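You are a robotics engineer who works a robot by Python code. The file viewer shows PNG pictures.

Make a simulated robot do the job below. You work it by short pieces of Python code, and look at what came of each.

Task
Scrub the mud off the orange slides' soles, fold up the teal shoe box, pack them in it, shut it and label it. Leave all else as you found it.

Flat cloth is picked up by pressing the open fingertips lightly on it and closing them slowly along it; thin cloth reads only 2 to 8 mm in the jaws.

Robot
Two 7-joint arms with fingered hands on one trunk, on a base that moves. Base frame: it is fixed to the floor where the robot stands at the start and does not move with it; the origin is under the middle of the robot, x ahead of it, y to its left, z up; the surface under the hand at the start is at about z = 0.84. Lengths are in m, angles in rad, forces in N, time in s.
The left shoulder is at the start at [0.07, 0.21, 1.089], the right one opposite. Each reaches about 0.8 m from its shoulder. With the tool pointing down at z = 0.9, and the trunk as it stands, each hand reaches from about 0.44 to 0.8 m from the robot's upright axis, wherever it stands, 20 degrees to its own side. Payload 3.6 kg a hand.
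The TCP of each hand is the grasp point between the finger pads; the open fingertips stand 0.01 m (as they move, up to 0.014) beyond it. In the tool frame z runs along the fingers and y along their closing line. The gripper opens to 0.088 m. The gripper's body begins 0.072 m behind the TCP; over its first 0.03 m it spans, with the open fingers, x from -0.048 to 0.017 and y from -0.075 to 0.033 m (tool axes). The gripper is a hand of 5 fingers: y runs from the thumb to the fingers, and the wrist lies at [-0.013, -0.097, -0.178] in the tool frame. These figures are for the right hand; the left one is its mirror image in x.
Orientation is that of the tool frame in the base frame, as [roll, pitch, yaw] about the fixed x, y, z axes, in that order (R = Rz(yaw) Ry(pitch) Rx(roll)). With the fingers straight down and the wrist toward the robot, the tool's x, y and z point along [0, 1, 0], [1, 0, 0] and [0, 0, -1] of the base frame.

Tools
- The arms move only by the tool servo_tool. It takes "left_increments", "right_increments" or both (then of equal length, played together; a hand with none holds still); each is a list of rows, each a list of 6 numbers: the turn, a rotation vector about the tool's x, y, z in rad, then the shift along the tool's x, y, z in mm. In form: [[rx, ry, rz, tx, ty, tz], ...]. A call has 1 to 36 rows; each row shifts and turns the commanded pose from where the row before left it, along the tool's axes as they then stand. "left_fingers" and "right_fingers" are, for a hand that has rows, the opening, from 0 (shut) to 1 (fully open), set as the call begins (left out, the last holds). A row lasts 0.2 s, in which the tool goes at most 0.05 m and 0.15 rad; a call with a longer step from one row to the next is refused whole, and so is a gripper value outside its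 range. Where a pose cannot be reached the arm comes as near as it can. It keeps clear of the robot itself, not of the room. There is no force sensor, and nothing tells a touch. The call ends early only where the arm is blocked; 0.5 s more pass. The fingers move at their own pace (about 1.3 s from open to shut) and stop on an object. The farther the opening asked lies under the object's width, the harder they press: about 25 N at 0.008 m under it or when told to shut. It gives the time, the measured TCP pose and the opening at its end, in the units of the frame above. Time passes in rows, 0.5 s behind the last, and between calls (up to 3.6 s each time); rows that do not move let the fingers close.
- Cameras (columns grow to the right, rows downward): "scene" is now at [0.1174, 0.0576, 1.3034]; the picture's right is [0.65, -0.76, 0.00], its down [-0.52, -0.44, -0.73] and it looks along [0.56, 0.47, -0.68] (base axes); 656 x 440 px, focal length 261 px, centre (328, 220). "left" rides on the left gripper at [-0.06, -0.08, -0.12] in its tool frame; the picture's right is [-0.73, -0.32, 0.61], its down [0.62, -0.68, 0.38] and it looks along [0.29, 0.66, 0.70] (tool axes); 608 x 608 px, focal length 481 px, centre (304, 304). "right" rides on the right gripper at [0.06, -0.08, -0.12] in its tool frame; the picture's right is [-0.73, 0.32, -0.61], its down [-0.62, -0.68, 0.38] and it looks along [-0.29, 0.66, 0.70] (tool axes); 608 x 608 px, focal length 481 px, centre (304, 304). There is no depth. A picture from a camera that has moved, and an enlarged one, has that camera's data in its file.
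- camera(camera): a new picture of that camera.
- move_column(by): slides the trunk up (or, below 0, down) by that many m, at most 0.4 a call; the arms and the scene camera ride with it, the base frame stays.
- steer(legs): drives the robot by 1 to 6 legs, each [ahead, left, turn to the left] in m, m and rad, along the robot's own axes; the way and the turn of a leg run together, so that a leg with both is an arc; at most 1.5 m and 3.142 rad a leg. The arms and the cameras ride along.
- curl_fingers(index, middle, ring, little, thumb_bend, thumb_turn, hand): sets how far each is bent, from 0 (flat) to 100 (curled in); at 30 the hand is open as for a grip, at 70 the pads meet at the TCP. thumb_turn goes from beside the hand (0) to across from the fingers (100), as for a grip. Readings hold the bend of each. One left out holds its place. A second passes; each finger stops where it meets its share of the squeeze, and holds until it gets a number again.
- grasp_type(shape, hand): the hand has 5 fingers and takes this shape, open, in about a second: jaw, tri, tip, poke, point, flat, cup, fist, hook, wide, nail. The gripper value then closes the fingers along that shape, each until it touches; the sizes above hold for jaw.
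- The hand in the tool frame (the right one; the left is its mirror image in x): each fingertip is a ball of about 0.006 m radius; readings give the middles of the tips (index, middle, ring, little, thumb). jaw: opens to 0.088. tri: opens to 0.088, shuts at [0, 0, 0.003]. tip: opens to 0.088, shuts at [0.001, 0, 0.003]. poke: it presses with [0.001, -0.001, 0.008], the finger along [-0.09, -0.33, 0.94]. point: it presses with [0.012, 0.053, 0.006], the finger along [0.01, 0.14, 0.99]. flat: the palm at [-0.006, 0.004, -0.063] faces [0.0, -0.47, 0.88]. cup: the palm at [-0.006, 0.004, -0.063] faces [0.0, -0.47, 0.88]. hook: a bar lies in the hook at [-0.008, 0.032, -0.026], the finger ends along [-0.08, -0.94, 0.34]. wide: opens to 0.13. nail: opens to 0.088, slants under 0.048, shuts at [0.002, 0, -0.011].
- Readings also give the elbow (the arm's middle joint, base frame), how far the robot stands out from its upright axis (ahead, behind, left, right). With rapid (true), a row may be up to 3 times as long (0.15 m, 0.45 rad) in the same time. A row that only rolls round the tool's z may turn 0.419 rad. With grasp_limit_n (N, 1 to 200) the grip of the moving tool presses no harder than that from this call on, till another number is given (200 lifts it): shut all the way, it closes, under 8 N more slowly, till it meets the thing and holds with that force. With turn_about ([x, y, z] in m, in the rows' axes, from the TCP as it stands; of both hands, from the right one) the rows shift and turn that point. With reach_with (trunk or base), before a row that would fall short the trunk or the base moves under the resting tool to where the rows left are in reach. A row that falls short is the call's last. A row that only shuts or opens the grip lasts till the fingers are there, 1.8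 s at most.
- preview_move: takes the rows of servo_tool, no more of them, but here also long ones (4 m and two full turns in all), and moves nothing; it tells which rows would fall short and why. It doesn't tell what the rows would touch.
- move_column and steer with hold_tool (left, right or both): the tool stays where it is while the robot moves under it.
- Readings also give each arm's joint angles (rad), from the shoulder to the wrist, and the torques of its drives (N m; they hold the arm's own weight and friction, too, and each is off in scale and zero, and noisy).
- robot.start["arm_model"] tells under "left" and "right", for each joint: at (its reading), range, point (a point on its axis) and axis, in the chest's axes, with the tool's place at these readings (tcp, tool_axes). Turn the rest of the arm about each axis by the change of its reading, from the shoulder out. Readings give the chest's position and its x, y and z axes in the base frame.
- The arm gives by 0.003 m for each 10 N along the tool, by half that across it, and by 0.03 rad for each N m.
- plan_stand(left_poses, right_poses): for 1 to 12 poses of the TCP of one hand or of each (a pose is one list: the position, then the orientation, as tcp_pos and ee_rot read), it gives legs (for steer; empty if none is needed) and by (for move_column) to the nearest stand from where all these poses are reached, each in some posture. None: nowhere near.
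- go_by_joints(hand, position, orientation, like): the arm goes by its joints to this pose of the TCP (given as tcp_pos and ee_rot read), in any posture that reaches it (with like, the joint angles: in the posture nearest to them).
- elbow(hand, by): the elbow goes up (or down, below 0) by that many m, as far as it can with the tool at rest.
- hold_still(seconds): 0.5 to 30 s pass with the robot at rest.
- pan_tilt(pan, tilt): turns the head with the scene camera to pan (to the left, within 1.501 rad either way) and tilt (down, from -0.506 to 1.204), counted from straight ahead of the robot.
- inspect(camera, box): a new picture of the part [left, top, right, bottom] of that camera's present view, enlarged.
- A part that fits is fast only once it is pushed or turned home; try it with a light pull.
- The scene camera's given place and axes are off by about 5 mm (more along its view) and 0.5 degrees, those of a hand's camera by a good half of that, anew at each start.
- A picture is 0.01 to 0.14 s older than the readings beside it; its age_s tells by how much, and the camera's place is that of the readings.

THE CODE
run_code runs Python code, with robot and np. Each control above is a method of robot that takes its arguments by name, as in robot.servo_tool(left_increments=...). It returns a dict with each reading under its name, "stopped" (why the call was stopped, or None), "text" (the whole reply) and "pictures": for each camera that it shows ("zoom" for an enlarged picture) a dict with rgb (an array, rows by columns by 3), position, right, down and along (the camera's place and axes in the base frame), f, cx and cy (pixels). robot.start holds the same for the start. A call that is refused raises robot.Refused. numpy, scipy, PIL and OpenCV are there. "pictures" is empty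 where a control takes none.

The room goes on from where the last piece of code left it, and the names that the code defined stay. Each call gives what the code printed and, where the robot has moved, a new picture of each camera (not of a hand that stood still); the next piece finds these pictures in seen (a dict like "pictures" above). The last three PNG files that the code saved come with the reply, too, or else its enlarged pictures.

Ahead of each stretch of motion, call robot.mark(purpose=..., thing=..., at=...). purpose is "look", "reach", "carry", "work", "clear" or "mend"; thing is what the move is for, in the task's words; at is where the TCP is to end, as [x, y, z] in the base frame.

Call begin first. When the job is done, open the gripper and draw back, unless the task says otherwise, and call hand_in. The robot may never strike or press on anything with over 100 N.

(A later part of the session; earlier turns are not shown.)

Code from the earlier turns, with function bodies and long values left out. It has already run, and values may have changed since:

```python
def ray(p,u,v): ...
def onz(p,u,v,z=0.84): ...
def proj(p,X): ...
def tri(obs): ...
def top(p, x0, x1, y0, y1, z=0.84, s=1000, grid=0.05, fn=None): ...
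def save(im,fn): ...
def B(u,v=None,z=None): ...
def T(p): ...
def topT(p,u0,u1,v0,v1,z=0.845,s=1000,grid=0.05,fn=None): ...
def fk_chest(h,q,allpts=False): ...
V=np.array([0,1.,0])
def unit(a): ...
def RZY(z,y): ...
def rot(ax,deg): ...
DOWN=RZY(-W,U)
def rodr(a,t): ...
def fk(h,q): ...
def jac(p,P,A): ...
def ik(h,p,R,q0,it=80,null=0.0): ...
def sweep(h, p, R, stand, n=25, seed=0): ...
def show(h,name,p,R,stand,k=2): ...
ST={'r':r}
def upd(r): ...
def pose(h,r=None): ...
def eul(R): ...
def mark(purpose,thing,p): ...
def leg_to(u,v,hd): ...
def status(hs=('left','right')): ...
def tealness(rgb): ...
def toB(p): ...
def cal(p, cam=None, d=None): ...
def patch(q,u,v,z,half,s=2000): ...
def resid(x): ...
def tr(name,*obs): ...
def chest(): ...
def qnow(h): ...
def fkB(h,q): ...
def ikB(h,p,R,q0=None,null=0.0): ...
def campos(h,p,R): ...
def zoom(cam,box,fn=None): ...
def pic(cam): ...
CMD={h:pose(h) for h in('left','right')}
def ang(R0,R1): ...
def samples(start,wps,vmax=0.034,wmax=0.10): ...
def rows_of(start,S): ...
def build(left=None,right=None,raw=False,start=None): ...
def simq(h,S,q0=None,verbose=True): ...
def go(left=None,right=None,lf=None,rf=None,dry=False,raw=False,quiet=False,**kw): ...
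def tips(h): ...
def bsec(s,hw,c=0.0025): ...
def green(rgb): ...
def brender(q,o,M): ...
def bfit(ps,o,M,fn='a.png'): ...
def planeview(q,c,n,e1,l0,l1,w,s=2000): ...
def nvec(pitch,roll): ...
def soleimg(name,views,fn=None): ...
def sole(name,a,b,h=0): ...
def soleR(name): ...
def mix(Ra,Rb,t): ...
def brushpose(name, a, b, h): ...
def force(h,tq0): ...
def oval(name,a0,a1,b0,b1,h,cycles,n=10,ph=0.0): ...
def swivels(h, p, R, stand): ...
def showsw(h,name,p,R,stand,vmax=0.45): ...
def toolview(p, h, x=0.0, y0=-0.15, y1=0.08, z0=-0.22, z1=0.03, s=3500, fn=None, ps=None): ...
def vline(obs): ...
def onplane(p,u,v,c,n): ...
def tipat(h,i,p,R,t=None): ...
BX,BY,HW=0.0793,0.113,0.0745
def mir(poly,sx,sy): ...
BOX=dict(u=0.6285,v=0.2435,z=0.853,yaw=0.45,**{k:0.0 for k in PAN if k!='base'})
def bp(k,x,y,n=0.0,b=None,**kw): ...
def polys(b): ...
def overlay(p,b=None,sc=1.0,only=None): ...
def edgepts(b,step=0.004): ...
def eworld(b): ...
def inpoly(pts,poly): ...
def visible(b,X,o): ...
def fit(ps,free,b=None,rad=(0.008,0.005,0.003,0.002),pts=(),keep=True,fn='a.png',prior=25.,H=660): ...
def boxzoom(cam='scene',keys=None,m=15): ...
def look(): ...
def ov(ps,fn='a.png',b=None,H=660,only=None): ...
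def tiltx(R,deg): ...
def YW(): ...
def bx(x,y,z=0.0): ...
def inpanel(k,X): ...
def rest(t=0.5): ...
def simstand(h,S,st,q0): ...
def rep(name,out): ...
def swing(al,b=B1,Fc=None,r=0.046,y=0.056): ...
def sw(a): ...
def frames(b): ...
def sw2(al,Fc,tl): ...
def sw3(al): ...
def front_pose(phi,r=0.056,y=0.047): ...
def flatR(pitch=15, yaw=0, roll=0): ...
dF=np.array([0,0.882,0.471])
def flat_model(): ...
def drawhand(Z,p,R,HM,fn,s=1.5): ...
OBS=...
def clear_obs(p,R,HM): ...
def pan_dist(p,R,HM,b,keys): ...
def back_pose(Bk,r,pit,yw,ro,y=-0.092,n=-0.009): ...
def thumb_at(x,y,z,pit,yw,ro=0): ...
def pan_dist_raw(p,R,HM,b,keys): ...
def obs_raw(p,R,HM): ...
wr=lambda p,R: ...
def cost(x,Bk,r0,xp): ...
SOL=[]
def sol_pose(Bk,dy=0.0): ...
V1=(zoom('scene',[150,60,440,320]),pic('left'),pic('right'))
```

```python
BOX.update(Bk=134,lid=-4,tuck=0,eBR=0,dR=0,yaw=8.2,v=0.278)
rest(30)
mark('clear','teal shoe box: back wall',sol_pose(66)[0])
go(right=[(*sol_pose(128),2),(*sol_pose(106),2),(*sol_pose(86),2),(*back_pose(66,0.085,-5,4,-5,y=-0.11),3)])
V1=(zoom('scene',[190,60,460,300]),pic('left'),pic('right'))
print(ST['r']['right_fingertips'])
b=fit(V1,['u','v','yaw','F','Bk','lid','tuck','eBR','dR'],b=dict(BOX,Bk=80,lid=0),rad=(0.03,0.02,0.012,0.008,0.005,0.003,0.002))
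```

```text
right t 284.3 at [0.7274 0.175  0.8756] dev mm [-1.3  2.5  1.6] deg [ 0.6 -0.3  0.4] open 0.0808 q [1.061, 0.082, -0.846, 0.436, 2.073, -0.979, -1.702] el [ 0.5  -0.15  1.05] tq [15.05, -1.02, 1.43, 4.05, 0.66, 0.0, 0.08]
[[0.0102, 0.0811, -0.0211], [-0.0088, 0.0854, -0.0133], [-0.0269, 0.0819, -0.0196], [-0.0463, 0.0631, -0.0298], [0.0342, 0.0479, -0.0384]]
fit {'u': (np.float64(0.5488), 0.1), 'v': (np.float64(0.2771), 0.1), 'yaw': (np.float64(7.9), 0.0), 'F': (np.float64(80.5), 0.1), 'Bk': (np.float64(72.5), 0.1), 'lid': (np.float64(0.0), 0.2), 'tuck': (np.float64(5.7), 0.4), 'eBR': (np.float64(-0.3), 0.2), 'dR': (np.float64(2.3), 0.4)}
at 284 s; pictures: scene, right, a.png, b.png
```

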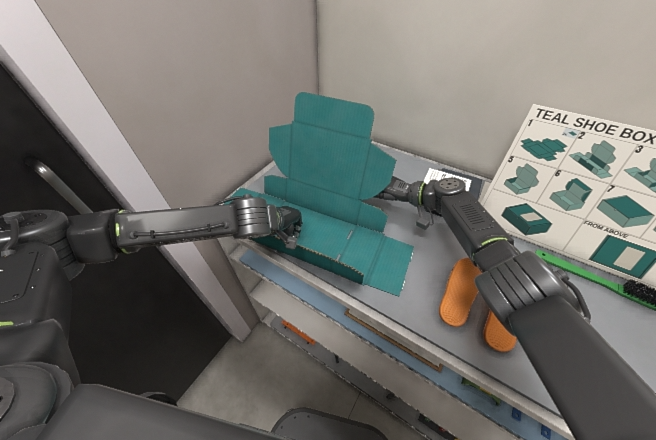

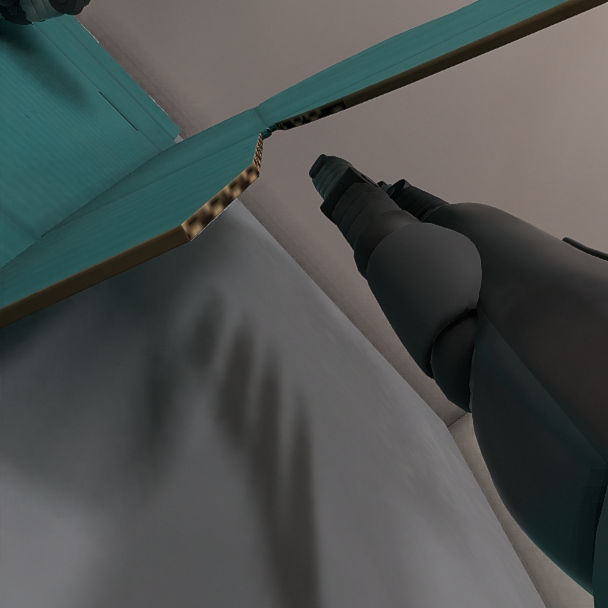

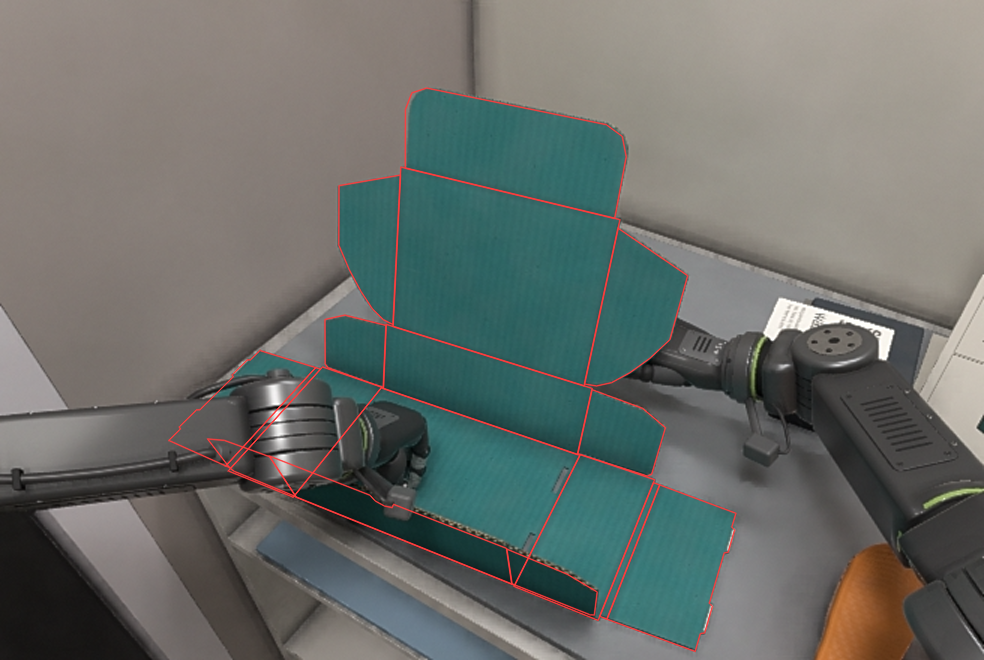

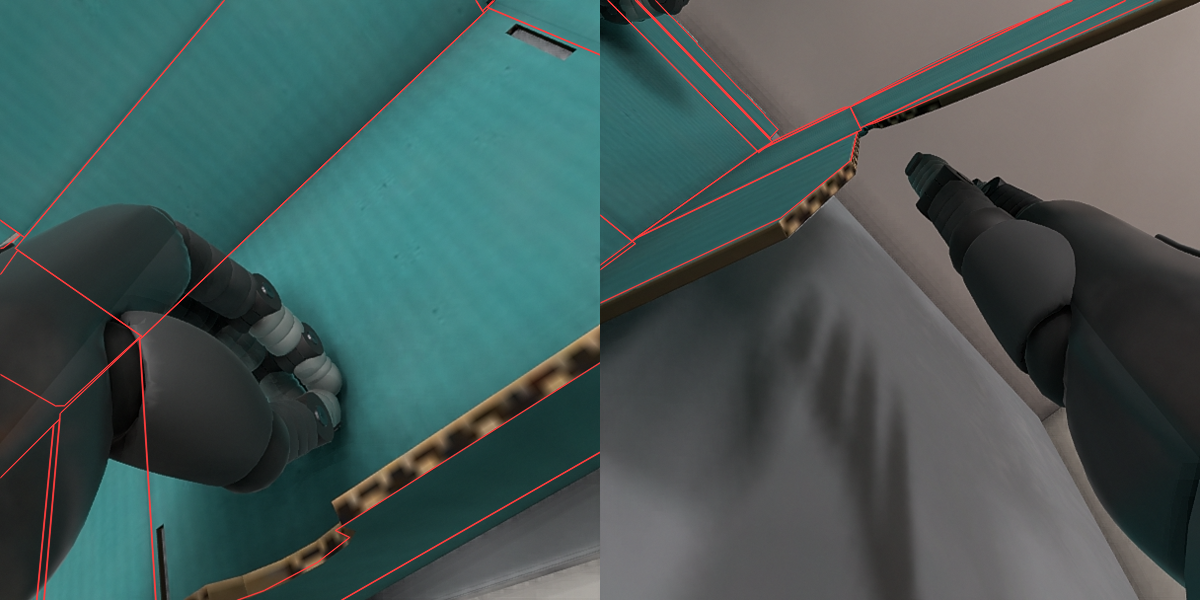

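```python
BOX.update(tuck=0,dR=0,eBR=0)
FT=np.array(ST['r']['right_fingertips']);HM=flat_model()
def ear_pt(k,e,s,r,n,b=None,**kw):
    sx=1 if k[1]=='B' else -1;sy=1 if k[2]=='L' else -1
    return bp(k,sx*(BX+r),sy*(0.1105+s),n,b=b,**dict(kw,**{k:e}))
def flat_at(P,i,pit,yw,ro):
    R=flatR(pit,yw,ro);return P-R@FT[i],R
def chk(h,p,R,HM,b,keys,q=None,tag=''):
    q,e,J=ikB(h,p,R,qnow(h) if q is None else q)
    O=clear_obs(p,R,HM);D=pan_dist(p,R,HM,b,keys)
    print(tag,round(e,4),np.round(q,2),'el',np.round(J[3],2),{k:v for k,v in O.items() if v<0.03},{k:v for k,v in D.items() if v[0]<0.02});return q
EB=[(0,72.5,0,0.055,0,12,0),(30,79,0,0.055,0,14,0),(60,79,0,0.056,2,16,0),(90,73,1,0.05,5,22,0),(115,68,1,0.052,8,28,0),(140,64,1,0.054,8,32,0)]
q=None
for e,Bk,i,s,pit,yw,ro in EB:
    p,R=flat_at(ear_pt('eBR',e,s,0.04,-0.0085,Bk=Bk),i,pit,yw,ro)
    q=chk('right',p,R,HM,dict(BOX,Bk=Bk,eBR=e),['eBR','Bk','lid','dR','eFR','F','oR'],q,e)
EF=[(0,80.5,1,0.058,15,55,20),(30,86,1,0.056,18,45,25),(60,86,1,0.055,20,32,30),(90,81,1,0.055,22,18,35),(115,76,0,0.052,24,8,40),(140,72,0,0.056,25,0,45)]
for e,F_,i,s,pit,yw,ro in EF:
    p,R=flat_at(ear_pt('eFR',e,s,0.048,-0.0085,F=F_),i,pit,yw,ro)
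    q=chk('right',p,R,HM,dict(BOX,F=F_,eBR=80,eFR=e),['eBR','Bk','lid','dR','eFR','F','oR'],q,e)
```

```text
0 0.0 [ 0.75  0.57 -0.96  1.26  1.94 -0.68 -1.21] el [ 0.47 -0.31  1.  ] {'mat': 0.02, 'slides': -0.018} {'eBR': (-0.002, 4)}
30 0.0002 [ 0.72  0.67 -1.04  1.49  1.83 -0.53 -1.01] el [ 0.47 -0.34  1.  ] {'mat': 0.027, 'slides': -0.018} {'eBR': (0.001, 5)}
60 0.0 [ 0.79  0.73 -1.2   1.64  1.57 -0.4  -0.64] el [ 0.47 -0.35  1.02] {'slides': -0.004} {'eBR': (0.001, 5)}
90 0.0001 [ 0.76  0.69 -1.18  1.82  0.89 -0.5   0.07] el [ 0.47 -0.34  1.01] {'slides': 0.022} {'eBR': (0.0, 5)}
115 0.0 [ 0.71  0.58 -1.1   1.85  0.64 -0.7   0.29] el [ 0.46 -0.31  0.99] {} {'eBR': (0.001, 11)}
140 0.0 [ 0.69  0.47 -1.07  1.79  0.52 -0.76  0.37] el [ 0.46 -0.28  0.98] {} {'eBR': (0.001, 11)}
0 0.0001 [ 0.09  0.49 -0.98  2.44 -0.12 -1.27  1.  ] el [ 0.32 -0.34  0.91] {} {'eFR': (-0.003, 17)}
30 0.0 [ 0.25  0.6  -0.87  2.36  0.34 -1.15  0.9 ] el [ 0.37 -0.35  0.93] {} {'eFR': (0.001, 11)}
60 0.0 [ 0.45  0.65 -0.86  2.19  0.8  -1.02  0.67] el [ 0.42 -0.35  0.96] {} {'eFR': (0.001, 11)}
90 0.0 [ 0.63  0.61 -0.91  1.98  1.2  -1.04  0.38] el [ 0.45 -0.33  0.98] {} {'eFR': (-0.002, 5)}
115 0.0001 [ 0.72  0.52 -0.95  1.76  1.41 -1.12  0.17] el [ 0.47 -0.29  0.99] {'mat': 0.028} {'eBR': (0.013, 23), 'eFR': (0.001, 5)}
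140 0.0 [ 0.78  0.42 -0.97  1.63  1.52 -1.2   0.09] el [ 0.48 -0.26  0.99] {'mat': 0.026} {'eFR': (0.001, 5)}
at 284 s; pictures: none, as the robot has not moved
```

```python
EB=[(0,72.5,0,0.052,16,12,10),(30,79,0,0.055,16,14,10),(60,79,0,0.056,15,16,10),(90,73,1,0.05,14,20,10),(115,68,1,0.052,14,24,10),(142,64,1,0.054,14,28,10)]
q=None;WB=[]
for e,Bk,i,s,pit,yw,ro in EB:
    p,R=flat_at(ear_pt('eBR',e,s,0.042,-0.0095 if e else -0.013,Bk=Bk),i,pit,yw,ro);WB.append((p,R,2))
    q=chk('right',p,R,HM,dict(BOX,Bk=Bk,eBR=e),['eBR','Bk','lid','dR','eFR','F','oR'],q,e)
print(np.round(inpanel('base',tips('right')[0]),3),np.round(inpanel('base',WB[0][0]+WB[0][1]@FT[0]),3))
W0=[(*flat_at(bx(0.128,-0.12,0.062),0,5,10,2),2),(*WB[0][:2],3)]
S=go(right=W0+WB[1:],dry=True)['right']
for p,R in S[:6]: print(clear_obs(p,R,HM),pan_dist(p,R,HM,BOX,['eBR','Bk','lid','dR']))
```

```text
0 0.0001 [ 0.99  0.6  -1.2   1.28  1.77 -0.82 -0.71] el [ 0.51 -0.3   1.05] {'mat': 0.021, 'slides': 0.029} {'eBR': (-0.001, 3)}
30 0.0001 [ 0.98  0.71 -1.25  1.53  1.65 -0.72 -0.48] el [ 0.5  -0.33  1.05] {'slides': 0.022} {'eBR': (0.002, 5)}
60 0.0001 [ 0.98  0.73 -1.31  1.66  1.49 -0.64 -0.26] el [ 0.5  -0.34  1.05] {} {'eBR': (0.002, 5)}
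90 0.0 [ 0.99  0.71 -1.35  1.79  1.19 -0.61  0.12] el [ 0.5  -0.33  1.05] {} {'eBR': (0.001, 5)}
115 0.0 [ 0.98  0.63 -1.33  1.79  1.   -0.65  0.33] el [ 0.5  -0.31  1.04] {} {'eBR': (0.002, 11)}
142 0.0 [ 0.97  0.54 -1.31  1.73  0.87 -0.7   0.46] el [ 0.5  -0.28  1.03] {} {'eBR': (0.001, 17), 'Bk': (0.017, 23)}
[ 0.151 -0.069  0.084] [ 0.104 -0.162  0.036]
right 15 rows, max 39.1 0.133
 sim right err 0.0000 margin 0.57 q [ 0.95  0.53 -1.29  1.73  0.86 -0.71  0.44] elbow v -0.34..-0.21 zmin 1.03
every row is in reach
{'disp': 0.037, 'label': 0.049, 'mat': 0.056, 'slides': 0.053, 'lwall': 0.361} {'eBR': (-0.002, 36), 'Bk': (0.012, 40), 'lid': (0.019, 40), 'dR': (0.004, 40)}
{'disp': 0.048, 'label': 0.064, 'mat': 0.051, 'slides': 0.035, 'lwall': 0.391} {'eBR': (-0.006, 40), 'Bk': (0.022, 5), 'lid': (0.025, 5), 'dR': (0.021, 4)}
{'disp': 0.055, 'label': 0.069, 'mat': 0.038, 'slides': 0.029, 'lwall': 0.412} {'eBR': (-0.0, 40), 'Bk': (0.029, 5), 'lid': (0.037, 5), 'dR': (0.029, 5)}
{'disp': 0.059, 'label': 0.075, 'mat': 0.027, 'slides': 0.029, 'lwall': 0.429} {'eBR': (0.004, 40), 'Bk': (0.041, 5), 'lid': (0.053, 5), 'dR': (0.043, 5)}
{'disp': 0.066, 'label': 0.084, 'mat': 0.021, 'slides': 0.029, 'lwall': 0.439} {'eBR': (-0.001, 3), 'Bk': (0.046, 5), 'lid': (0.062, 5), 'dR': (0.051, 5)}
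{'disp': 0.083, 'label': 0.099, 'mat': 0.025, 'slides': 0.023, 'lwall': 0.443} {'eBR': (-0.003, 5), 'Bk': (0.046, 5), 'lid': (0.063, 5), 'dR': (0.052, 5)}
at 284 s; pictures: scene
```

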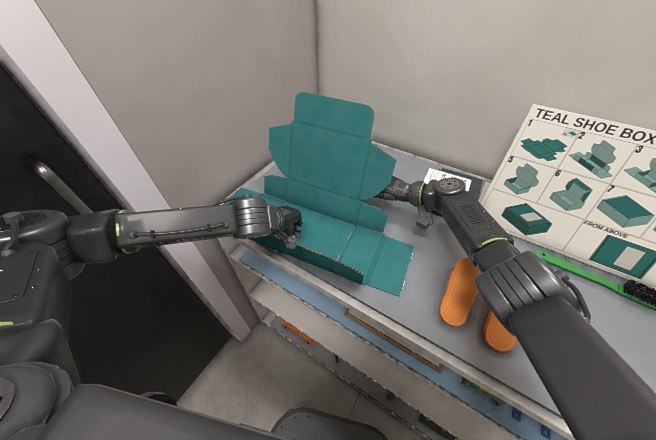

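```python
W0=[(*flat_at(bx(0.139,-0.125,0.066),0,6,10,2),2),(*WB[0][:2],3)]
mark('work','teal shoe box: right back ear',WB[-1][0])
go(right=W0+WB[1:])
V1=(zoom('scene',[190,60,460,300]),pic('left'),pic('right'))
print(ST['r']['right_fingertips'])
b=fit(V1,['u','v','yaw','F','Bk','lid','eBR'],b=dict(BOX,Bk=68,eBR=135),rad=(0.02,0.012,0.008,0.005,0.003,0.002))
```

```text
right t 288.8 at [0.5751 0.1466 0.8773] dev mm [-0.6  2.3  0.2] deg [ 0.6 -0.2  0.4] open 0.0 q [0.935, 0.536, -1.276, 1.737, 0.862, -0.698, 0.429] el [ 0.5  -0.29  1.03] tq [12.22, -1.1, 4.93, 3.12, -0.06, 0.65, 0.03]
[[0.0102, 0.0811, -0.0211], [-0.0089, 0.0948, -0.0266], [-0.0269, 0.0819, -0.0196], [-0.0463, 0.0631, -0.0298], [0.0334, 0.0476, -0.0382]]
fit {'u': (np.float64(0.549), 0.1), 'v': (np.float64(0.2776), 0.1), 'yaw': (np.float64(8.1), 0.0), 'F': (np.float64(80.1), 0.1), 'Bk': (np.float64(54.8), 0.2), 'lid': (np.float64(-0.2), 0.3), 'eBR': (np.float64(134.0), 0.3)}
at 289 s; pictures: scene, right, a.png, b.png
```

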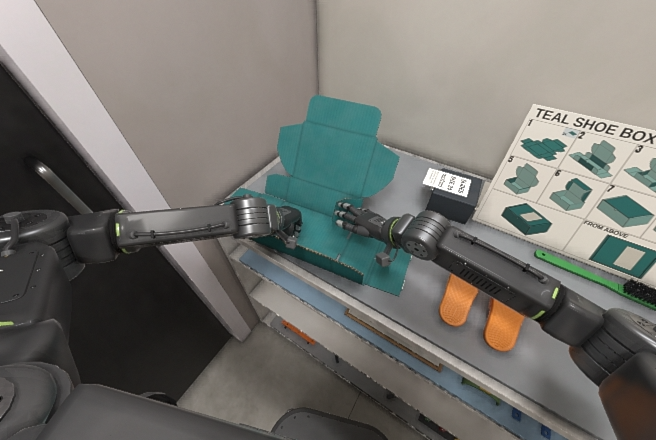

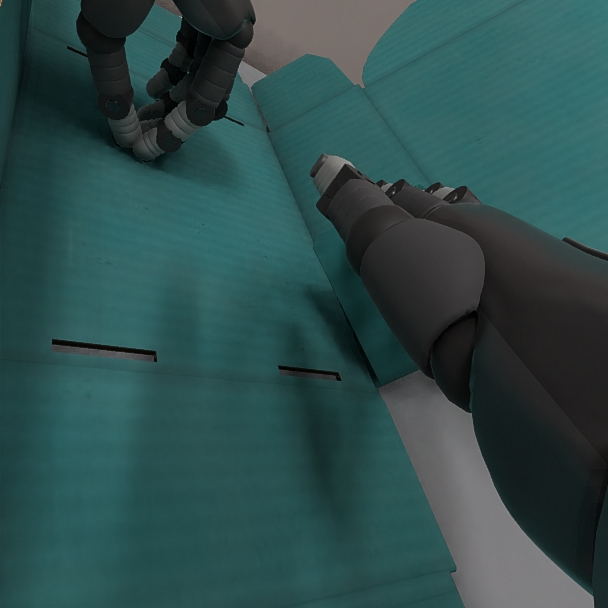

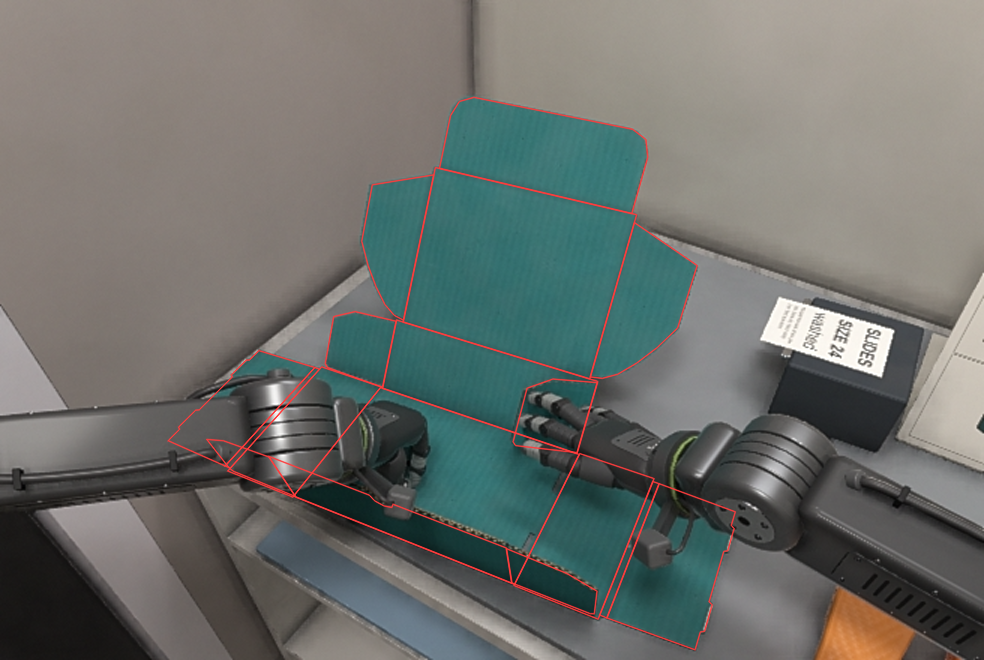

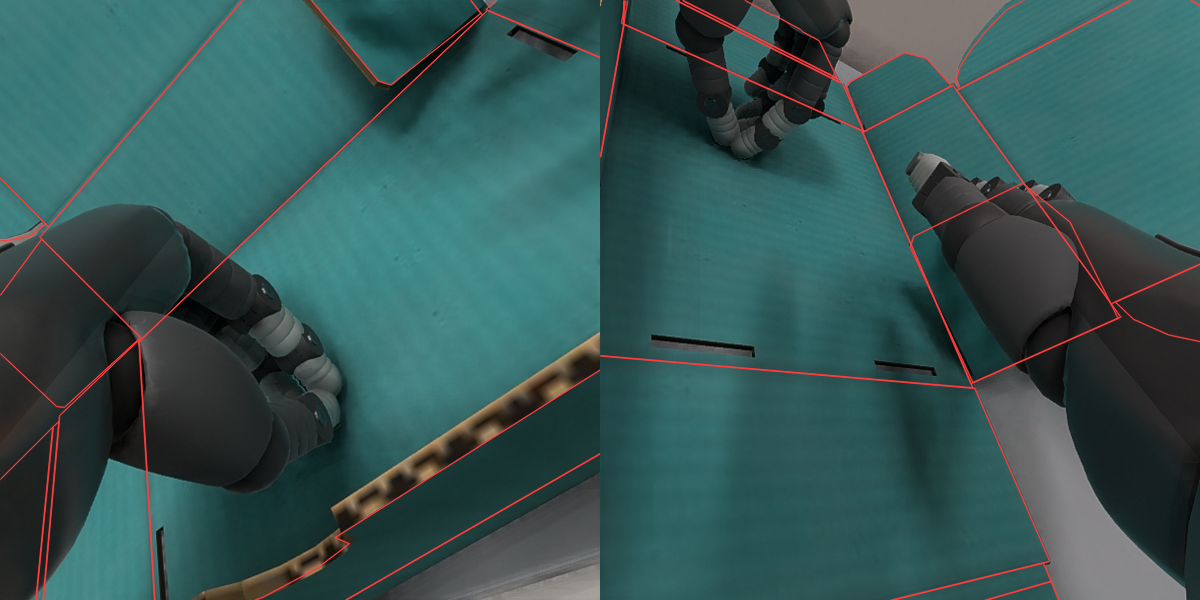

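```python
rest(6)
FT[1]=[-0.009,0.087,-0.015];HM=flat_model()
EF=[(0,80.5,1,0.052,20,36,45),(30,90,1,0.055,20,32,45),(60,90,1,0.055,20,24,42),(90,81,1,0.055,20,14,40),(115,72,1,0.055,21,6,40),(142,64,1,0.056,22,0,40)]
q=None;WF=[]
for e,F_,i,s,pit,yw,ro in EF:
    p,R=flat_at(ear_pt('eFR',e,s,0.048,-0.0085 if e else -0.017,F=F_),i,pit,yw,ro);WF.append((p,R,2))
    q=chk('right',p,R,HM,dict(BOX,F=F_,Bk=72,eBR=75,eFR=e),['eBR','Bk','lid','dR','eFR','F','oR'],q,e)
    print('   ',np.round(inpanel('base',p+R@FT[1]),3))
W0=[(*flat_at(bx(0.035,-0.135,0.07),1,16,26,15),3),(*flat_at(bx(-0.04,-0.185,0.112),1,18,30,30),3),(*flat_at(bx(-0.112,-0.185,0.092),1,20,35,42),3),(*WF[0][:2],2)]
S=go(right=W0+WF[1:],dry=True)['right']
for p,R in S[:12]: print({k:v for k,v in clear_obs(p,R,HM).items() if v<0.03},pan_dist(p,R,HM,dict(BOX,Bk=72,eBR=75),['eFR','F','dR']))
```

```text
0 0.0001 [ 0.43  0.82 -1.09  2.39  0.56 -0.83  1.21] el [ 0.41 -0.4   0.98] {'mat': 0.026} {'eFR': (0.006, 17)}
    [-0.104 -0.162  0.045]
30 0.0 [ 0.61  0.86 -1.13  2.24  0.87 -0.72  1.01] el [ 0.44 -0.39  1.01] {'mat': 0.029} {'eFR': (0.001, 11)}
    [-0.059 -0.162  0.048]
60 0.0 [ 0.8   0.82 -1.23  2.07  1.21 -0.68  0.65] el [ 0.47 -0.37  1.03] {} {'eFR': (0.001, 11)}
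    [-0.036 -0.145  0.048]
90 0.0 [ 0.92  0.74 -1.27  1.91  1.51 -0.75  0.31] el [ 0.49 -0.34  1.04] {} {'eFR': (0.0, 5)}
    [-0.032 -0.119  0.056]
115 0.0 [ 0.97  0.64 -1.28  1.81  1.64 -0.85  0.15] el [ 0.5  -0.31  1.04] {} {'eFR': (-0.001, 5)}
    [-0.043 -0.095  0.062]
142 0.0 [ 1.    0.56 -1.29  1.75  1.68 -0.92  0.09] el [ 0.51 -0.29  1.04] {} {'eFR': (-0.001, 5)}
    [-0.063 -0.072  0.061]
right 21 rows, max 44.0 0.112
 sim right err 0.0110 margin 0.02 q [ 0.94  0.54 -1.22  1.75  1.63 -0.98  0.09] elbow v -0.41..-0.29 zmin 0.98
right hand would fall short: row 9 (row 9: joint 4 at its end (1 is at the shoulder); short by 0.009 m and 0.035 rad; another posture of the arm reaches the last pose; with reach_with the robot looks for a place from which the rows are in reach)
{} {'eFR': (0.058, 35), 'F': (0.067, 36), 'dR': (0.028, 23)}
{} {'eFR': (0.055, 36), 'F': (0.076, 38), 'dR': (0.04, 17)}
{} {'eFR': (0.056, 36), 'F': (0.079, 40), 'dR': (0.056, 17)}
{} {'eFR': (0.062, 39), 'F': (0.084, 40), 'dR': (0.081, 17)}
{} {'eFR': (0.071, 40), 'F': (0.09, 5), 'dR': (0.115, 17)}
{} {'eFR': (0.063, 5), 'F': (0.087, 5), 'dR': (0.146, 17)}
{} {'eFR': (0.042, 11), 'F': (0.077, 11), 'dR': (0.174, 17)}
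{} {'eFR': (0.031, 17), 'F': (0.071, 11), 'dR': (0.203, 17)}
{} {'eFR': (0.028, 17), 'F': (0.072, 11), 'dR': (0.217, 17)}
{} {'eFR': (0.007, 17), 'F': (0.058, 5), 'dR': (0.212, 17)}
{'mat': 0.026} {'eFR': (0.005, 17), 'F': (0.045, 5), 'dR': (0.208, 11)}
{'mat': 0.027} {'eFR': (-0.005, 11), 'F': (0.04, 5), 'dR': (0.189, 11)}
at 295 s; pictures: scene
```

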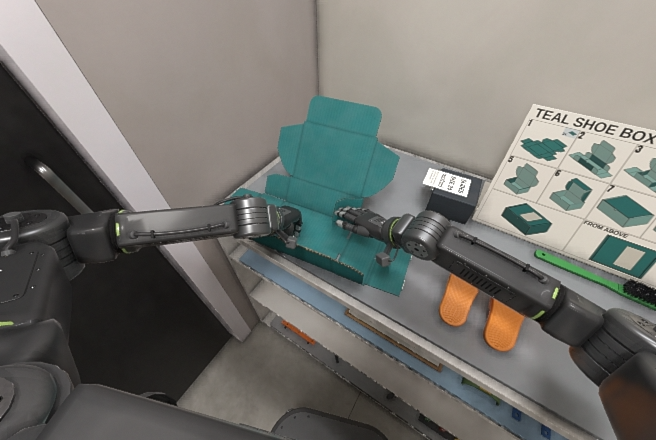

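```python
WF[0]=(*flat_at(ear_pt('eFR',0,0.05,0.048,-0.019,F=80.5),1,20,29,46),2);WF[1]=(*flat_at(ear_pt('eFR',30,0.055,0.048,-0.0085,F=90),1,20,28,45),2)
W0=[(*flat_at(bx(0.035,-0.135,0.068),1,16,25,15),3),(*flat_at(bx(-0.04,-0.172,0.098),1,18,25,32),3),(*flat_at(bx(-0.110,-0.172,0.084),1,20,27,44),3),(*WF[0][:2],2)]
S=go(right=W0+WF[1:],dry=True)['right']
print([pan_dist(p,R,HM,dict(BOX,Bk=72,eBR=75),['eFR'])['eFR'] for p,R in S[:12]])
```

```text
right 21 rows, max 39.4 0.115
 sim right err 0.0000 margin 0.08 q [ 1.03  0.56 -1.33  1.75  1.7  -0.9   0.08] elbow v -0.41..-0.29 zmin 1.01
every row is in reach
[(0.058, 35), (0.055, 36), (0.056, 36), (0.059, 39), (0.061, 40), (0.049, 5), (0.028, 11), (0.014, 17), (0.014, 17), (0.004, 17), (0.006, 17), (-0.007, 11)]
at 295 s; pictures: scene
```

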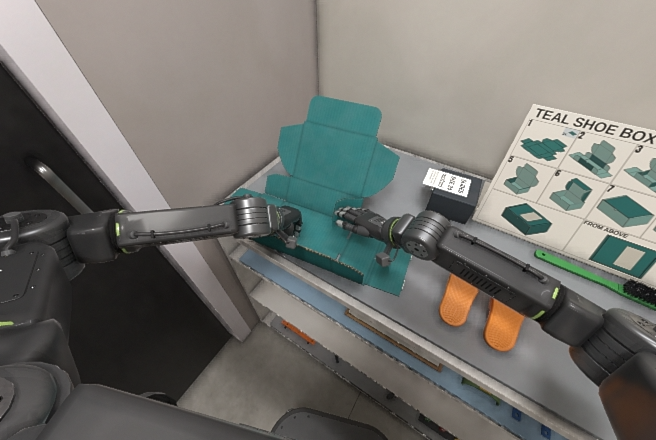

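```python
mark('work','teal shoe box: right front ear',WF[-1][0])
go(right=W0+WF[1:])
V1=(zoom('scene',[190,60,460,300]),pic('left'),pic('right'))
print(ST['r']['right_fingertips'])
b=fit(V1,['u','v','yaw','F','Bk','eFR','eBR'],b=dict(BOX,Bk=72,eBR=74,F=63,eFR=133),rad=(0.02,0.012,0.008,0.005,0.003,0.002))
```

```text
right t 299.6 at [0.4678 0.1159 0.9057] dev mm [ 1.6  1.3 -1.5] deg [ 0.7 -0.3  0.3] open 0.0 q [1.018, 0.571, -1.321, 1.756, 1.703, -0.89, 0.065] el [ 0.51 -0.29  1.05] tq [12.17, -0.73, 4.52, 3.0, 0.34, 0.4, -0.07]
[[0.0102, 0.0811, -0.0211], [-0.008, 0.0895, -0.0165], [-0.0269, 0.0819, -0.0196], [-0.0463, 0.0631, -0.0298], [0.0334, 0.0476, -0.0382]]
fit {'u': (np.float64(0.5505), 0.1), 'v': (np.float64(0.2808), 0.1), 'yaw': (np.float64(9.0), 0.0), 'F': (np.float64(69.5), 0.1), 'Bk': (np.float64(53.8), 0.1), 'eFR': (np.float64(146.4), 0.2), 'eBR': (np.float64(81.0), 0.2)}
at 300 s; pictures: scene, right, a.png, b.png
```

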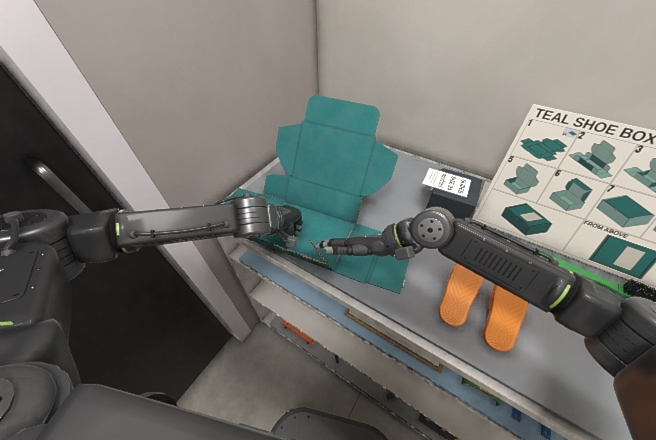

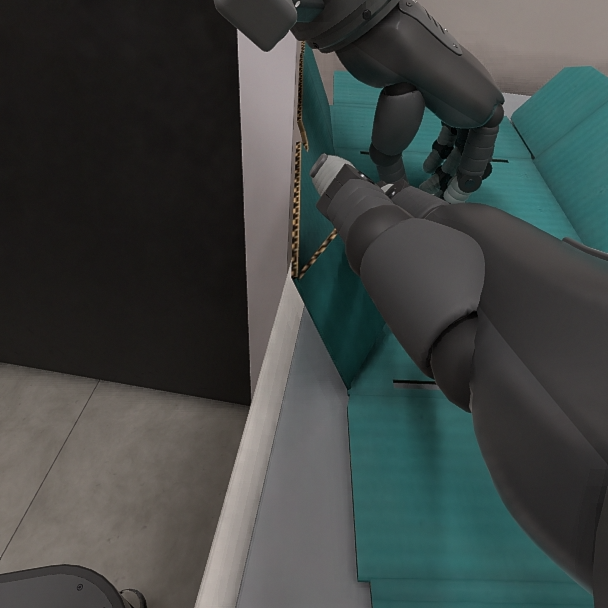

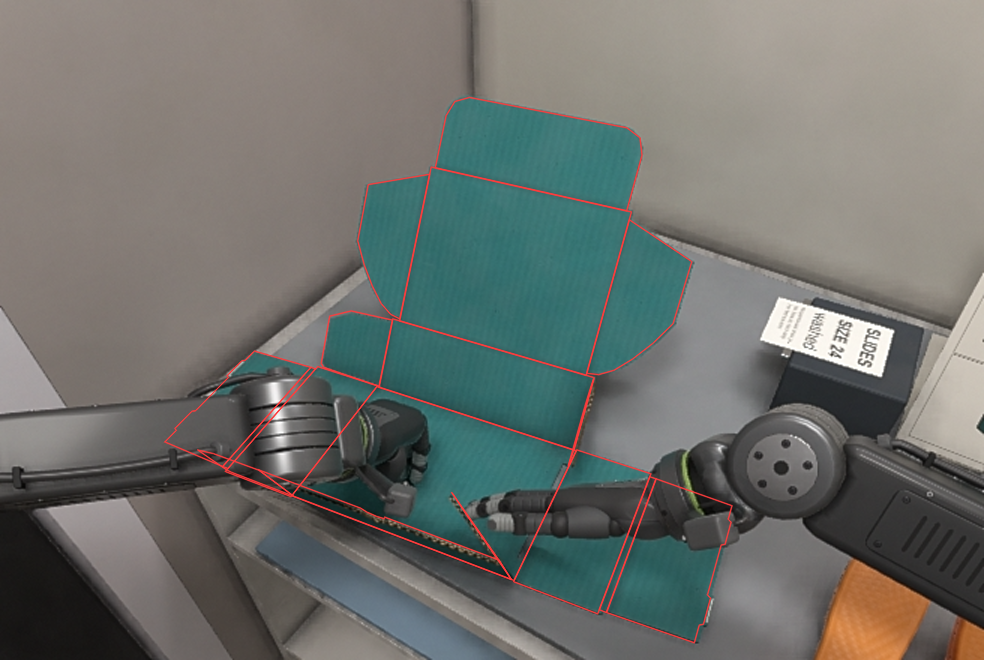

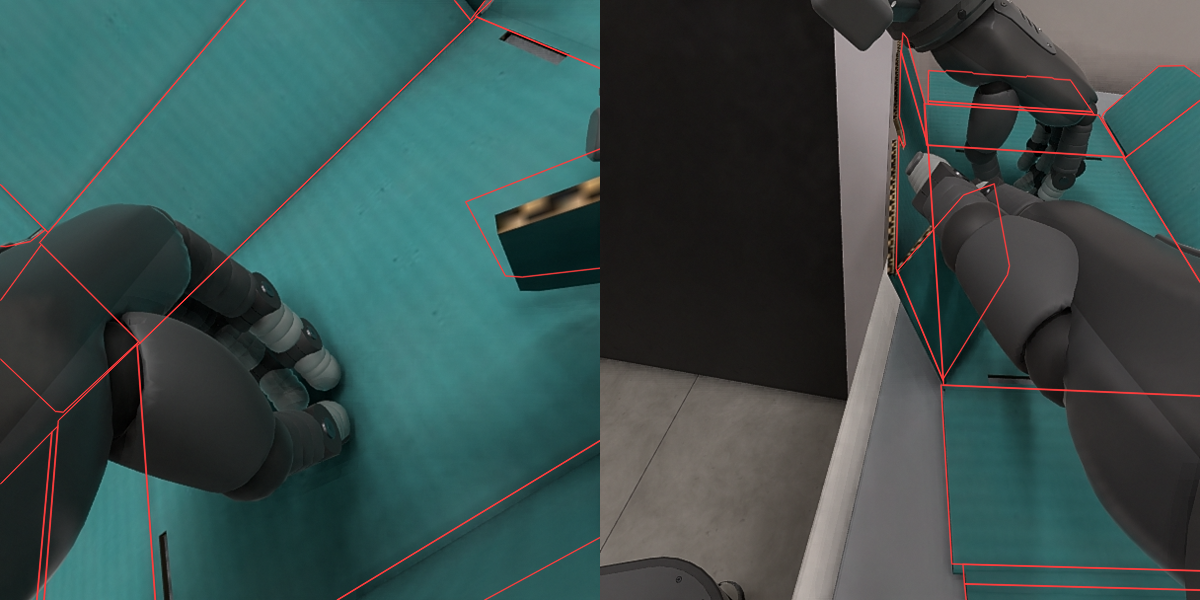

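```python
BOX.update(u=0.549,v=0.278,yaw=8.2)
def wall_pose(Bk,pit,yw,ro,r=0.062,y=-0.094,n=-0.0085): return flat_at(bp('Bk',BX+r,y,n,Bk=Bk),0,pit,yw,ro)
W1=[(*flat_at(bx(-0.04,-0.14,0.068),1,20,6,32),3),(*flat_at(bx(0.06,-0.17,0.066),1,18,10,15),3),(*flat_at(bx(0.155,-0.145,0.046),1,16,14,4),4),(*wall_pose(54,14,14,0,n=-0.016),3)]
W2=[(*wall_pose(68,13,10,0),2),(*wall_pose(82,12,6,0),2),(*wall_pose(96,12,4,0),2)]
S=go(right=W1+W2,dry=True)['right']
for i,(p,R) in enumerate(S):
    Bk=54 if i<13 else np.interp(i,[12,14,16,18],[54,68,82,93])
    print(i,{k:v for k,v in clear_obs(p,R,HM).items() if v<0.03},{k:v for k,v in pan_dist(p,R,HM,dict(BOX,Bk=Bk,eBR=81,eFR=88),['eFR','eBR','Bk','lid','dR']).items() if v[0]<0.015})
```

```text
right 19 rows, max 44.2 0.11
 sim right err 0.0002 margin 0.53 q [ 1.03  0.45 -1.18  1.22  1.74 -0.81 -0.89] elbow v -0.36..-0.24 zmin 1.04
every row is in reach
0 {} {'eFR': (-0.007, 16)}
1 {} {'eFR': (-0.001, 11)}
2 {} {}
3 {} {}
4 {} {}
5 {} {}
6 {} {}
7 {} {}
8 {} {}
9 {} {}
10 {} {}
11 {} {'eBR': (0.008, 4), 'Bk': (0.008, 4), 'lid': (0.013, 5), 'dR': (0.011, 4)}
12 {} {'eBR': (0.002, 40), 'Bk': (0.004, 3), 'lid': (0.009, 4), 'dR': (0.009, 3)}
13 {} {'eBR': (0.002, 4), 'Bk': (0.001, 4), 'lid': (0.008, 4), 'dR': (0.009, 3)}
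14 {} {'eBR': (-0.002, 4), 'Bk': (-0.003, 4), 'lid': (0.005, 4), 'dR': (0.006, 3)}
15 {} {'eBR': (-0.002, 4), 'Bk': (-0.002, 4), 'lid': (0.005, 4), 'dR': (0.005, 3)}
16 {} {'eBR': (-0.0, 4), 'Bk': (-0.001, 4), 'lid': (0.005, 4), 'dR': (0.006, 3)}
17 {} {'eBR': (-0.003, 4), 'Bk': (-0.004, 4), 'lid': (0.004, 4), 'dR': (0.005, 3)}
18 {} {'eBR': (-0.003, 4), 'Bk': (-0.003, 4), 'lid': (0.004, 4), 'dR': (0.005, 3)}
at 300 s; pictures: scene
```

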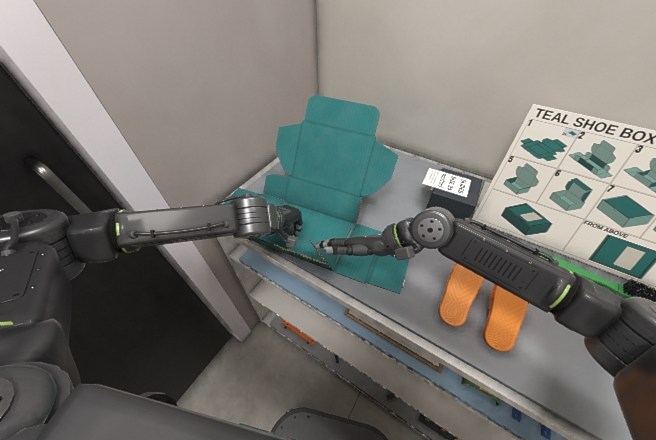

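```python
rest(4)
mark('mend','teal shoe box: back wall',W2[-1][0])
go(right=W1+W2)
V1=(zoom('scene',[190,60,460,300]),pic('left'),pic('right'))
print(ST['r']['right_fingertips'])
b=fit(V1,['u','v','yaw','F','Bk','lid','eFR','eBR'],b=dict(BOX,Bk=90,eBR=81,F=70,eFR=88),rad=(0.02,0.012,0.008,0.005,0.003,0.002))
```

```text
right t 308.2 at [0.6586 0.1279 0.8746] dev mm [0.3 2.5 1.8] deg [ 0.5 -0.2  0.2] open 0.0001 q [1.005, 0.438, -1.154, 1.218, 1.728, -0.822, -0.908] el [ 0.51 -0.25  1.04] tq [13.0, -1.1, 3.74, 3.15, 0.45, -0.1, -0.1]
[[0.0095, 0.0812, -0.0206], [-0.008, 0.0895, -0.0165], [-0.0269, 0.0819, -0.0196], [-0.0463, 0.0631, -0.0298], [0.0334, 0.0476, -0.0382]]
fit {'u': (np.float64(0.5471), 0.1), 'v': (np.float64(0.2779), 0.1), 'yaw': (np.float64(8.6), 0.0), 'F': (np.float64(68.5), 0.1), 'Bk': (np.float64(91.8), 0.1), 'lid': (np.float64(1.2), 0.2), 'eFR': (np.float64(84.3), 0.4), 'eBR': (np.float64(78.9), 0.2)}
at 308 s; pictures: scene, right, left, a.png, b.png
```

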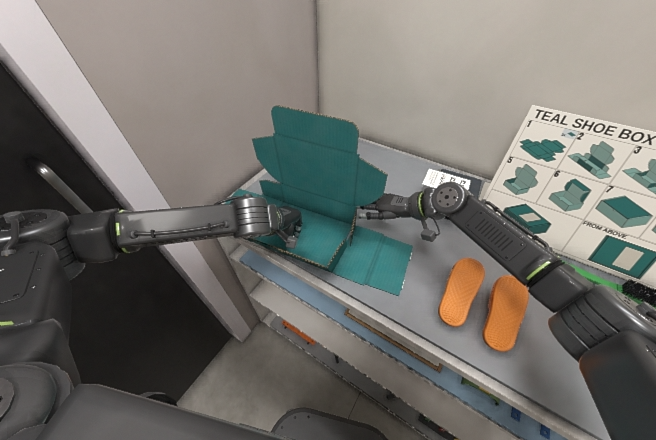

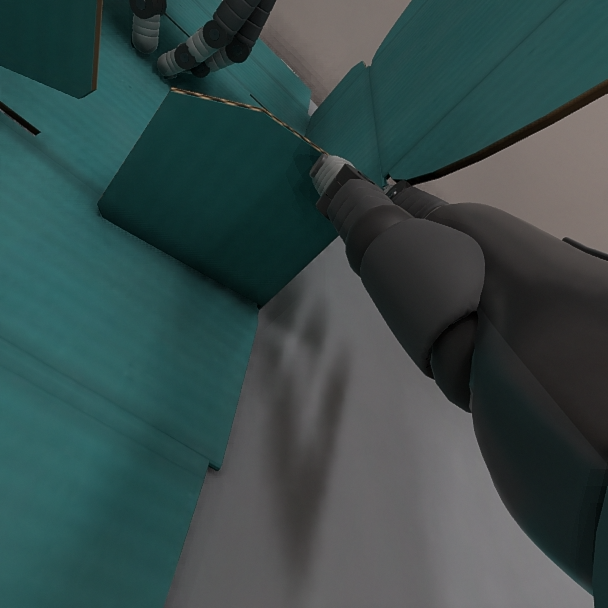

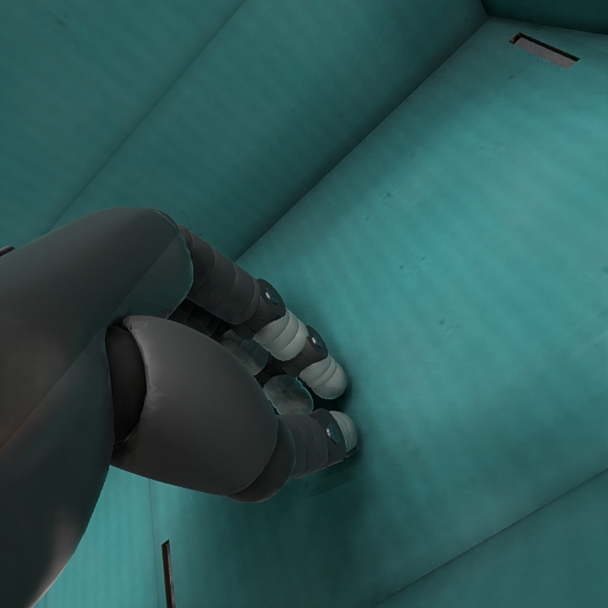

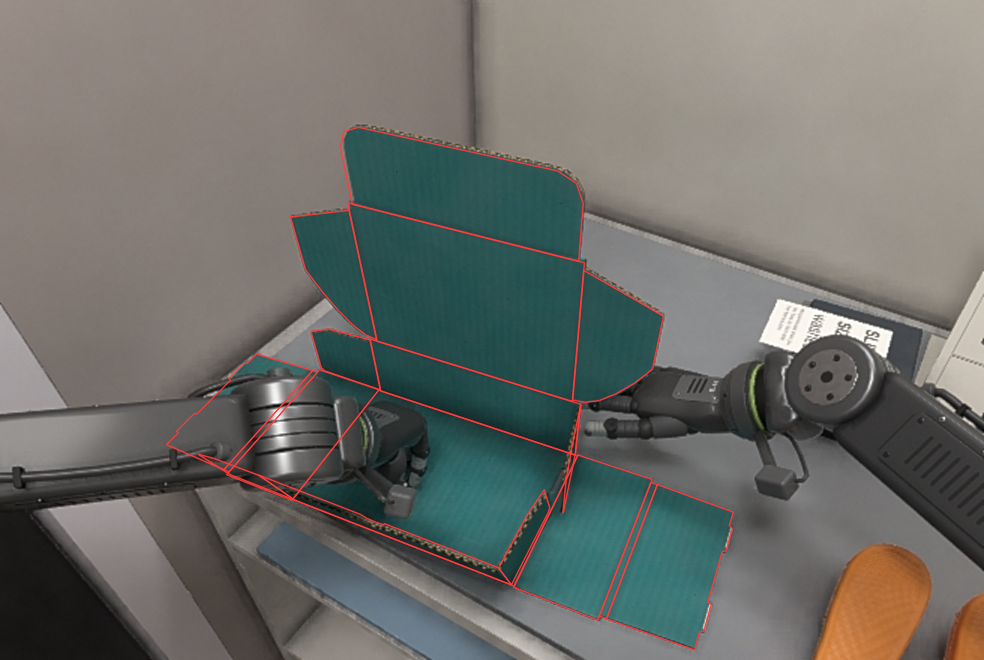

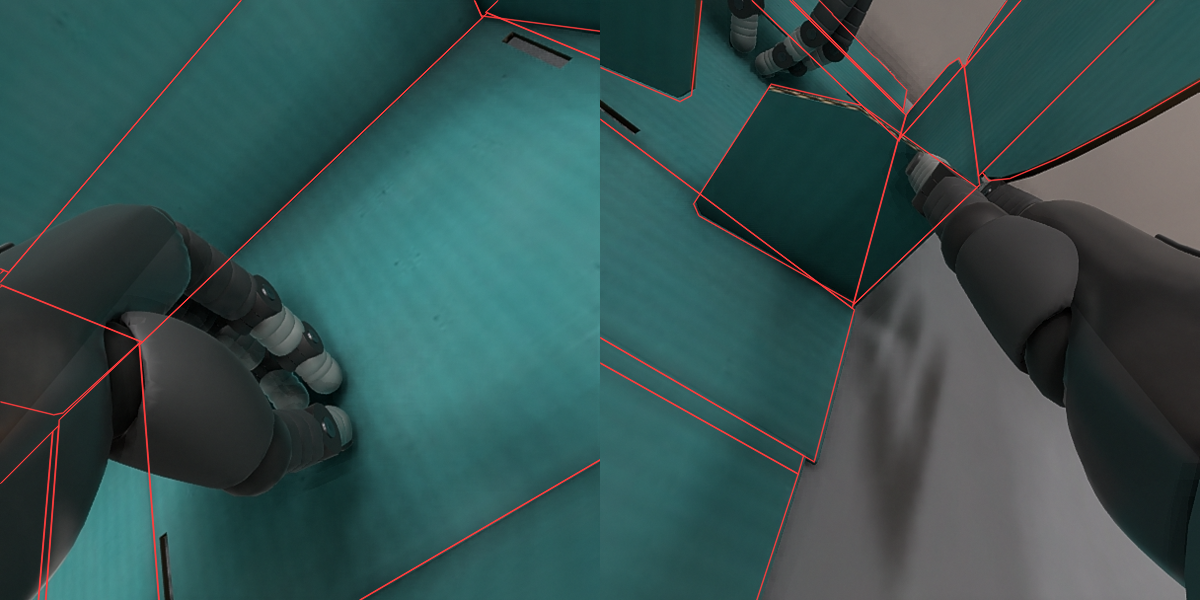

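```python
OBS.pop('slides');OBS.update(sl1=([0.495,-0.225,0.85],[0.54,-0.065,0.885]),sl2=([0.54,-0.225,0.85],[0.59,-0.065,0.903]),sl3=([0.59,-0.225,0.85],[0.655,-0.065,0.925]))
BL=dict(BOX,pit=14.6,Bk=72)
print(inpanel('base',bp('base',-BX,0,0,b=BL)),inpanel('base',bp('F',-BX-0.052,0.04,0,b=BL)))
q=None
for tip,pit,yw,ro in [((-0.072,-0.29,0.045),28,22,10),((-0.06,-0.262,0.018),28,22,8),((-0.05,-0.236,0.009),26,22,5)]:
    p,R=flat_at(bx(*tip),1,pit,yw,ro);q=chk('right',p,R,HM,BL,['iR','oR','eFR','F'],q,tip)
def fpinch(F_,r=0.052,y=0.04,b=None,tl=None):
    b=dict(b or BOX,F=F_);tl=90-F_-b.get('pit',0) if tl is None else tl
    return bp('F',-BX-r,y,0,b=b),YW()@rot(V,-tl)@DOWN
for a in [fpinch(68.5),fpinch(68.5,r=0.11),fpinch(68.5,b=BL),fpinch(91)]:
    q,e,J=ikB('left',*a,qnow('left'));print(np.round(a[0],3),np.round(a[1][:,2],2),round(e,4),np.round(q,2),np.round(J[3],2))
```

```text
[-0.0742 -0.      0.04  ] [-0.0804  0.04    0.0916]
(-0.072, -0.29, 0.045) 0.0 [ 0.85  1.3  -1.31  2.35  1.17 -0.74  0.18] el [ 0.42 -0.48  1.12] {'sl1': 0.02, 'sl2': 0.003} {'iR': (0.016, 11)}
(-0.06, -0.262, 0.018) 0.0001 [ 0.83  1.16 -1.34  2.26  1.04 -0.76  0.23] el [ 0.44 -0.45  1.09] {'mat': 0.013, 'sl1': 0.01, 'sl2': -0.005} {'iR': (0.005, 17)}
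(-0.05, -0.236, 0.009) 0.0 [ 0.82  1.07 -1.35  2.2   0.94 -0.75  0.25] el [ 0.45 -0.43  1.07] {'mat': 0.004, 'sl1': 0.013, 'sl2': 0.001} {'iR': (-0.001, 15)}
[0.444 0.303 0.901] [ 0.36  0.05 -0.93] 0.0002 [ 0.86  1.34 -1.46  2.36 -0.05 -0.85  1.47] [0.07 0.46 1.13]
[0.423 0.3   0.955] [ 0.36  0.05 -0.93] 0.0057 [ 1.    1.46 -1.46  2.49  0.13 -0.86  1.39] [0.04 0.46 1.16]
[0.462 0.305 0.945] [ 0.12  0.02 -0.99] 0.0 [ 1.18  1.27 -1.44  2.3   0.66 -1.01  1.07] [0.1  0.46 1.15]
[0.464 0.306 0.905] [-0.02 -0.   -1.  ] 0.0001 [ 1.17  1.18 -1.49  2.18  0.76 -1.03  1.  ] [0.13 0.46 1.14]
at 308 s; pictures: none, as the robot has not moved
```

```python
BL=dict(BOX,pit=16.5,Bk=72);print(inpanel('base',bp('base',-BX,0,0,b=BL)))
res=[]
for pit in(26,32,38,44):
  for yw in(15,25,35):
    for ro in(-20,-10,0):
      for x in(-0.055,-0.04):
        R=flatR(pit,yw,ro);d=R@dF;P=bx(x,-0.238,0.010);p=P-R@FT[1]
        O=obs_raw(p,R,HM);D=pan_dist(p,R,HM,BL,['iR'])['iR'][0];q,e,J=ikB('right',p,R,qnow('right'))
        res.append((min(O['sl1'],O['sl2'],O['sl3']),O['mat'],D,pit,yw,ro,x,q[3],q[5],J[3][1]))
for r_ in sorted(res,key=lambda a:-min(a[0]-0.01,a[1]-0.002,a[2]+0.002))[:12]: print(np.round(r_,3))
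```

```text
[-0.0728 -0.      0.045 ]
[ 0.015  0.005  0.006 26.    35.     0.    -0.055  2.34  -0.945 -0.428]
[ 0.022  0.005  0.002 32.    35.     0.    -0.055  2.337 -1.067 -0.413]
[  0.019   0.005  -0.     26.     35.    -10.     -0.055   2.359  -1.012
  -0.424]
[ 0.014  0.005 -0.001 32.    25.     0.    -0.055  2.268 -0.937 -0.421]
[ 0.026  0.005 -0.001 38.    35.     0.    -0.055  2.316 -1.178 -0.397]
[  0.013   0.005  -0.002  26.     35.    -10.     -0.04    2.315  -0.985
  -0.422]
[ 0.01   0.005  0.001 26.    35.     0.    -0.04   2.296 -0.922 -0.425]
[ 0.01   0.005 -0.003 32.    15.     0.    -0.055  2.179 -0.87  -0.422]
[  0.024   0.005  -0.003  32.     35.    -10.     -0.055   2.355  -1.129
  -0.409]
[ 0.016  0.005 -0.003 32.    35.     0.    -0.04   2.29  -1.043 -0.411]
[  0.01    0.005  -0.004  26.     25.    -10.     -0.055   2.29   -0.839
  -0.433]
[  0.016   0.005  -0.004  26.     35.    -20.     -0.04    2.331  -1.041
  -0.418]
at 308 s; pictures: none, as the robot has not moved
```

```python
Ra=[(*wall_pose(76,13,6,0,y=-0.10),2),(*flat_at(bx(0.115,-0.135,0.062),0,16,10,0),2),(*flat_at(bx(0.085,-0.19,0.08),0,22,16,0),3)]
Rb=[(*flat_at(bx(0.0,-0.255,0.08),1,28,26,0),4),(*flat_at(bx(-0.068,-0.287,0.045),1,31,32,0),4),(*flat_at(bx(-0.074,-0.287,0.030),1,31,32,0),3)]
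pl,Rl=CMD['left'];g=fpinch(68.5)
La=[(bx(-0.04,0.028,0.068),mix(Rl,g[1],0.3),3),(bx(-0.085,0.038,0.098),mix(Rl,g[1],0.75),3),(*fpinch(68.5,r=0.085),2),(*g,3)]
S=go(right=Ra+Rb,dry=True)['right']
print([min(v for k,v in clear_obs(p,R,HM).items()) for p,R in S])
S=go(left=La,dry=True)['left']
print([tuple(np.round(inpanel('F',p+R@[0,-0.028,0.002])[[0,2]]+[BX,0],3)) for p,R in S])
```

```text
right 18 rows, max 37.5 0.055
 sim right err 0.0001 margin 0.05 q [ 0.84  1.23 -1.37  2.45  0.75 -0.91  0.53] elbow v -0.47..-0.24 zmin 1.05
every row is in reach
[0.051, 0.049, 0.05, 0.052, 0.057, 0.061, 0.06, 0.054, 0.051, 0.046, 0.04, 0.031, 0.026, 0.02, 0.01, 0.004, -0.0, -0.001]
left 11 rows, max 26.7 0.052
 sim left err 0.0001 margin 0.06 q [ 0.9   1.34 -1.5   2.36 -0.06 -0.85  1.48] elbow v 0.45..0.46 zmin 1.11
every row is in reach
[(np.float64(-0.007), np.float64(0.029)), (np.float64(-0.032), np.float64(0.033)), (np.float64(-0.053), np.float64(0.034)), (np.float64(-0.069), np.float64(0.027)), (np.float64(-0.085), np.float64(0.016)), (np.float64(-0.094), np.float64(0.002)), (np.float64(-0.091), np.float64(-0.015)), (np.float64(-0.083), np.float64(-0.028)), (np.float64(-0.071), np.float64(-0.03)), (np.float64(-0.058), np.float64(-0.029)), (np.float64(-0.05), np.float64(-0.028))]
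at 308 s; pictures: scene
```

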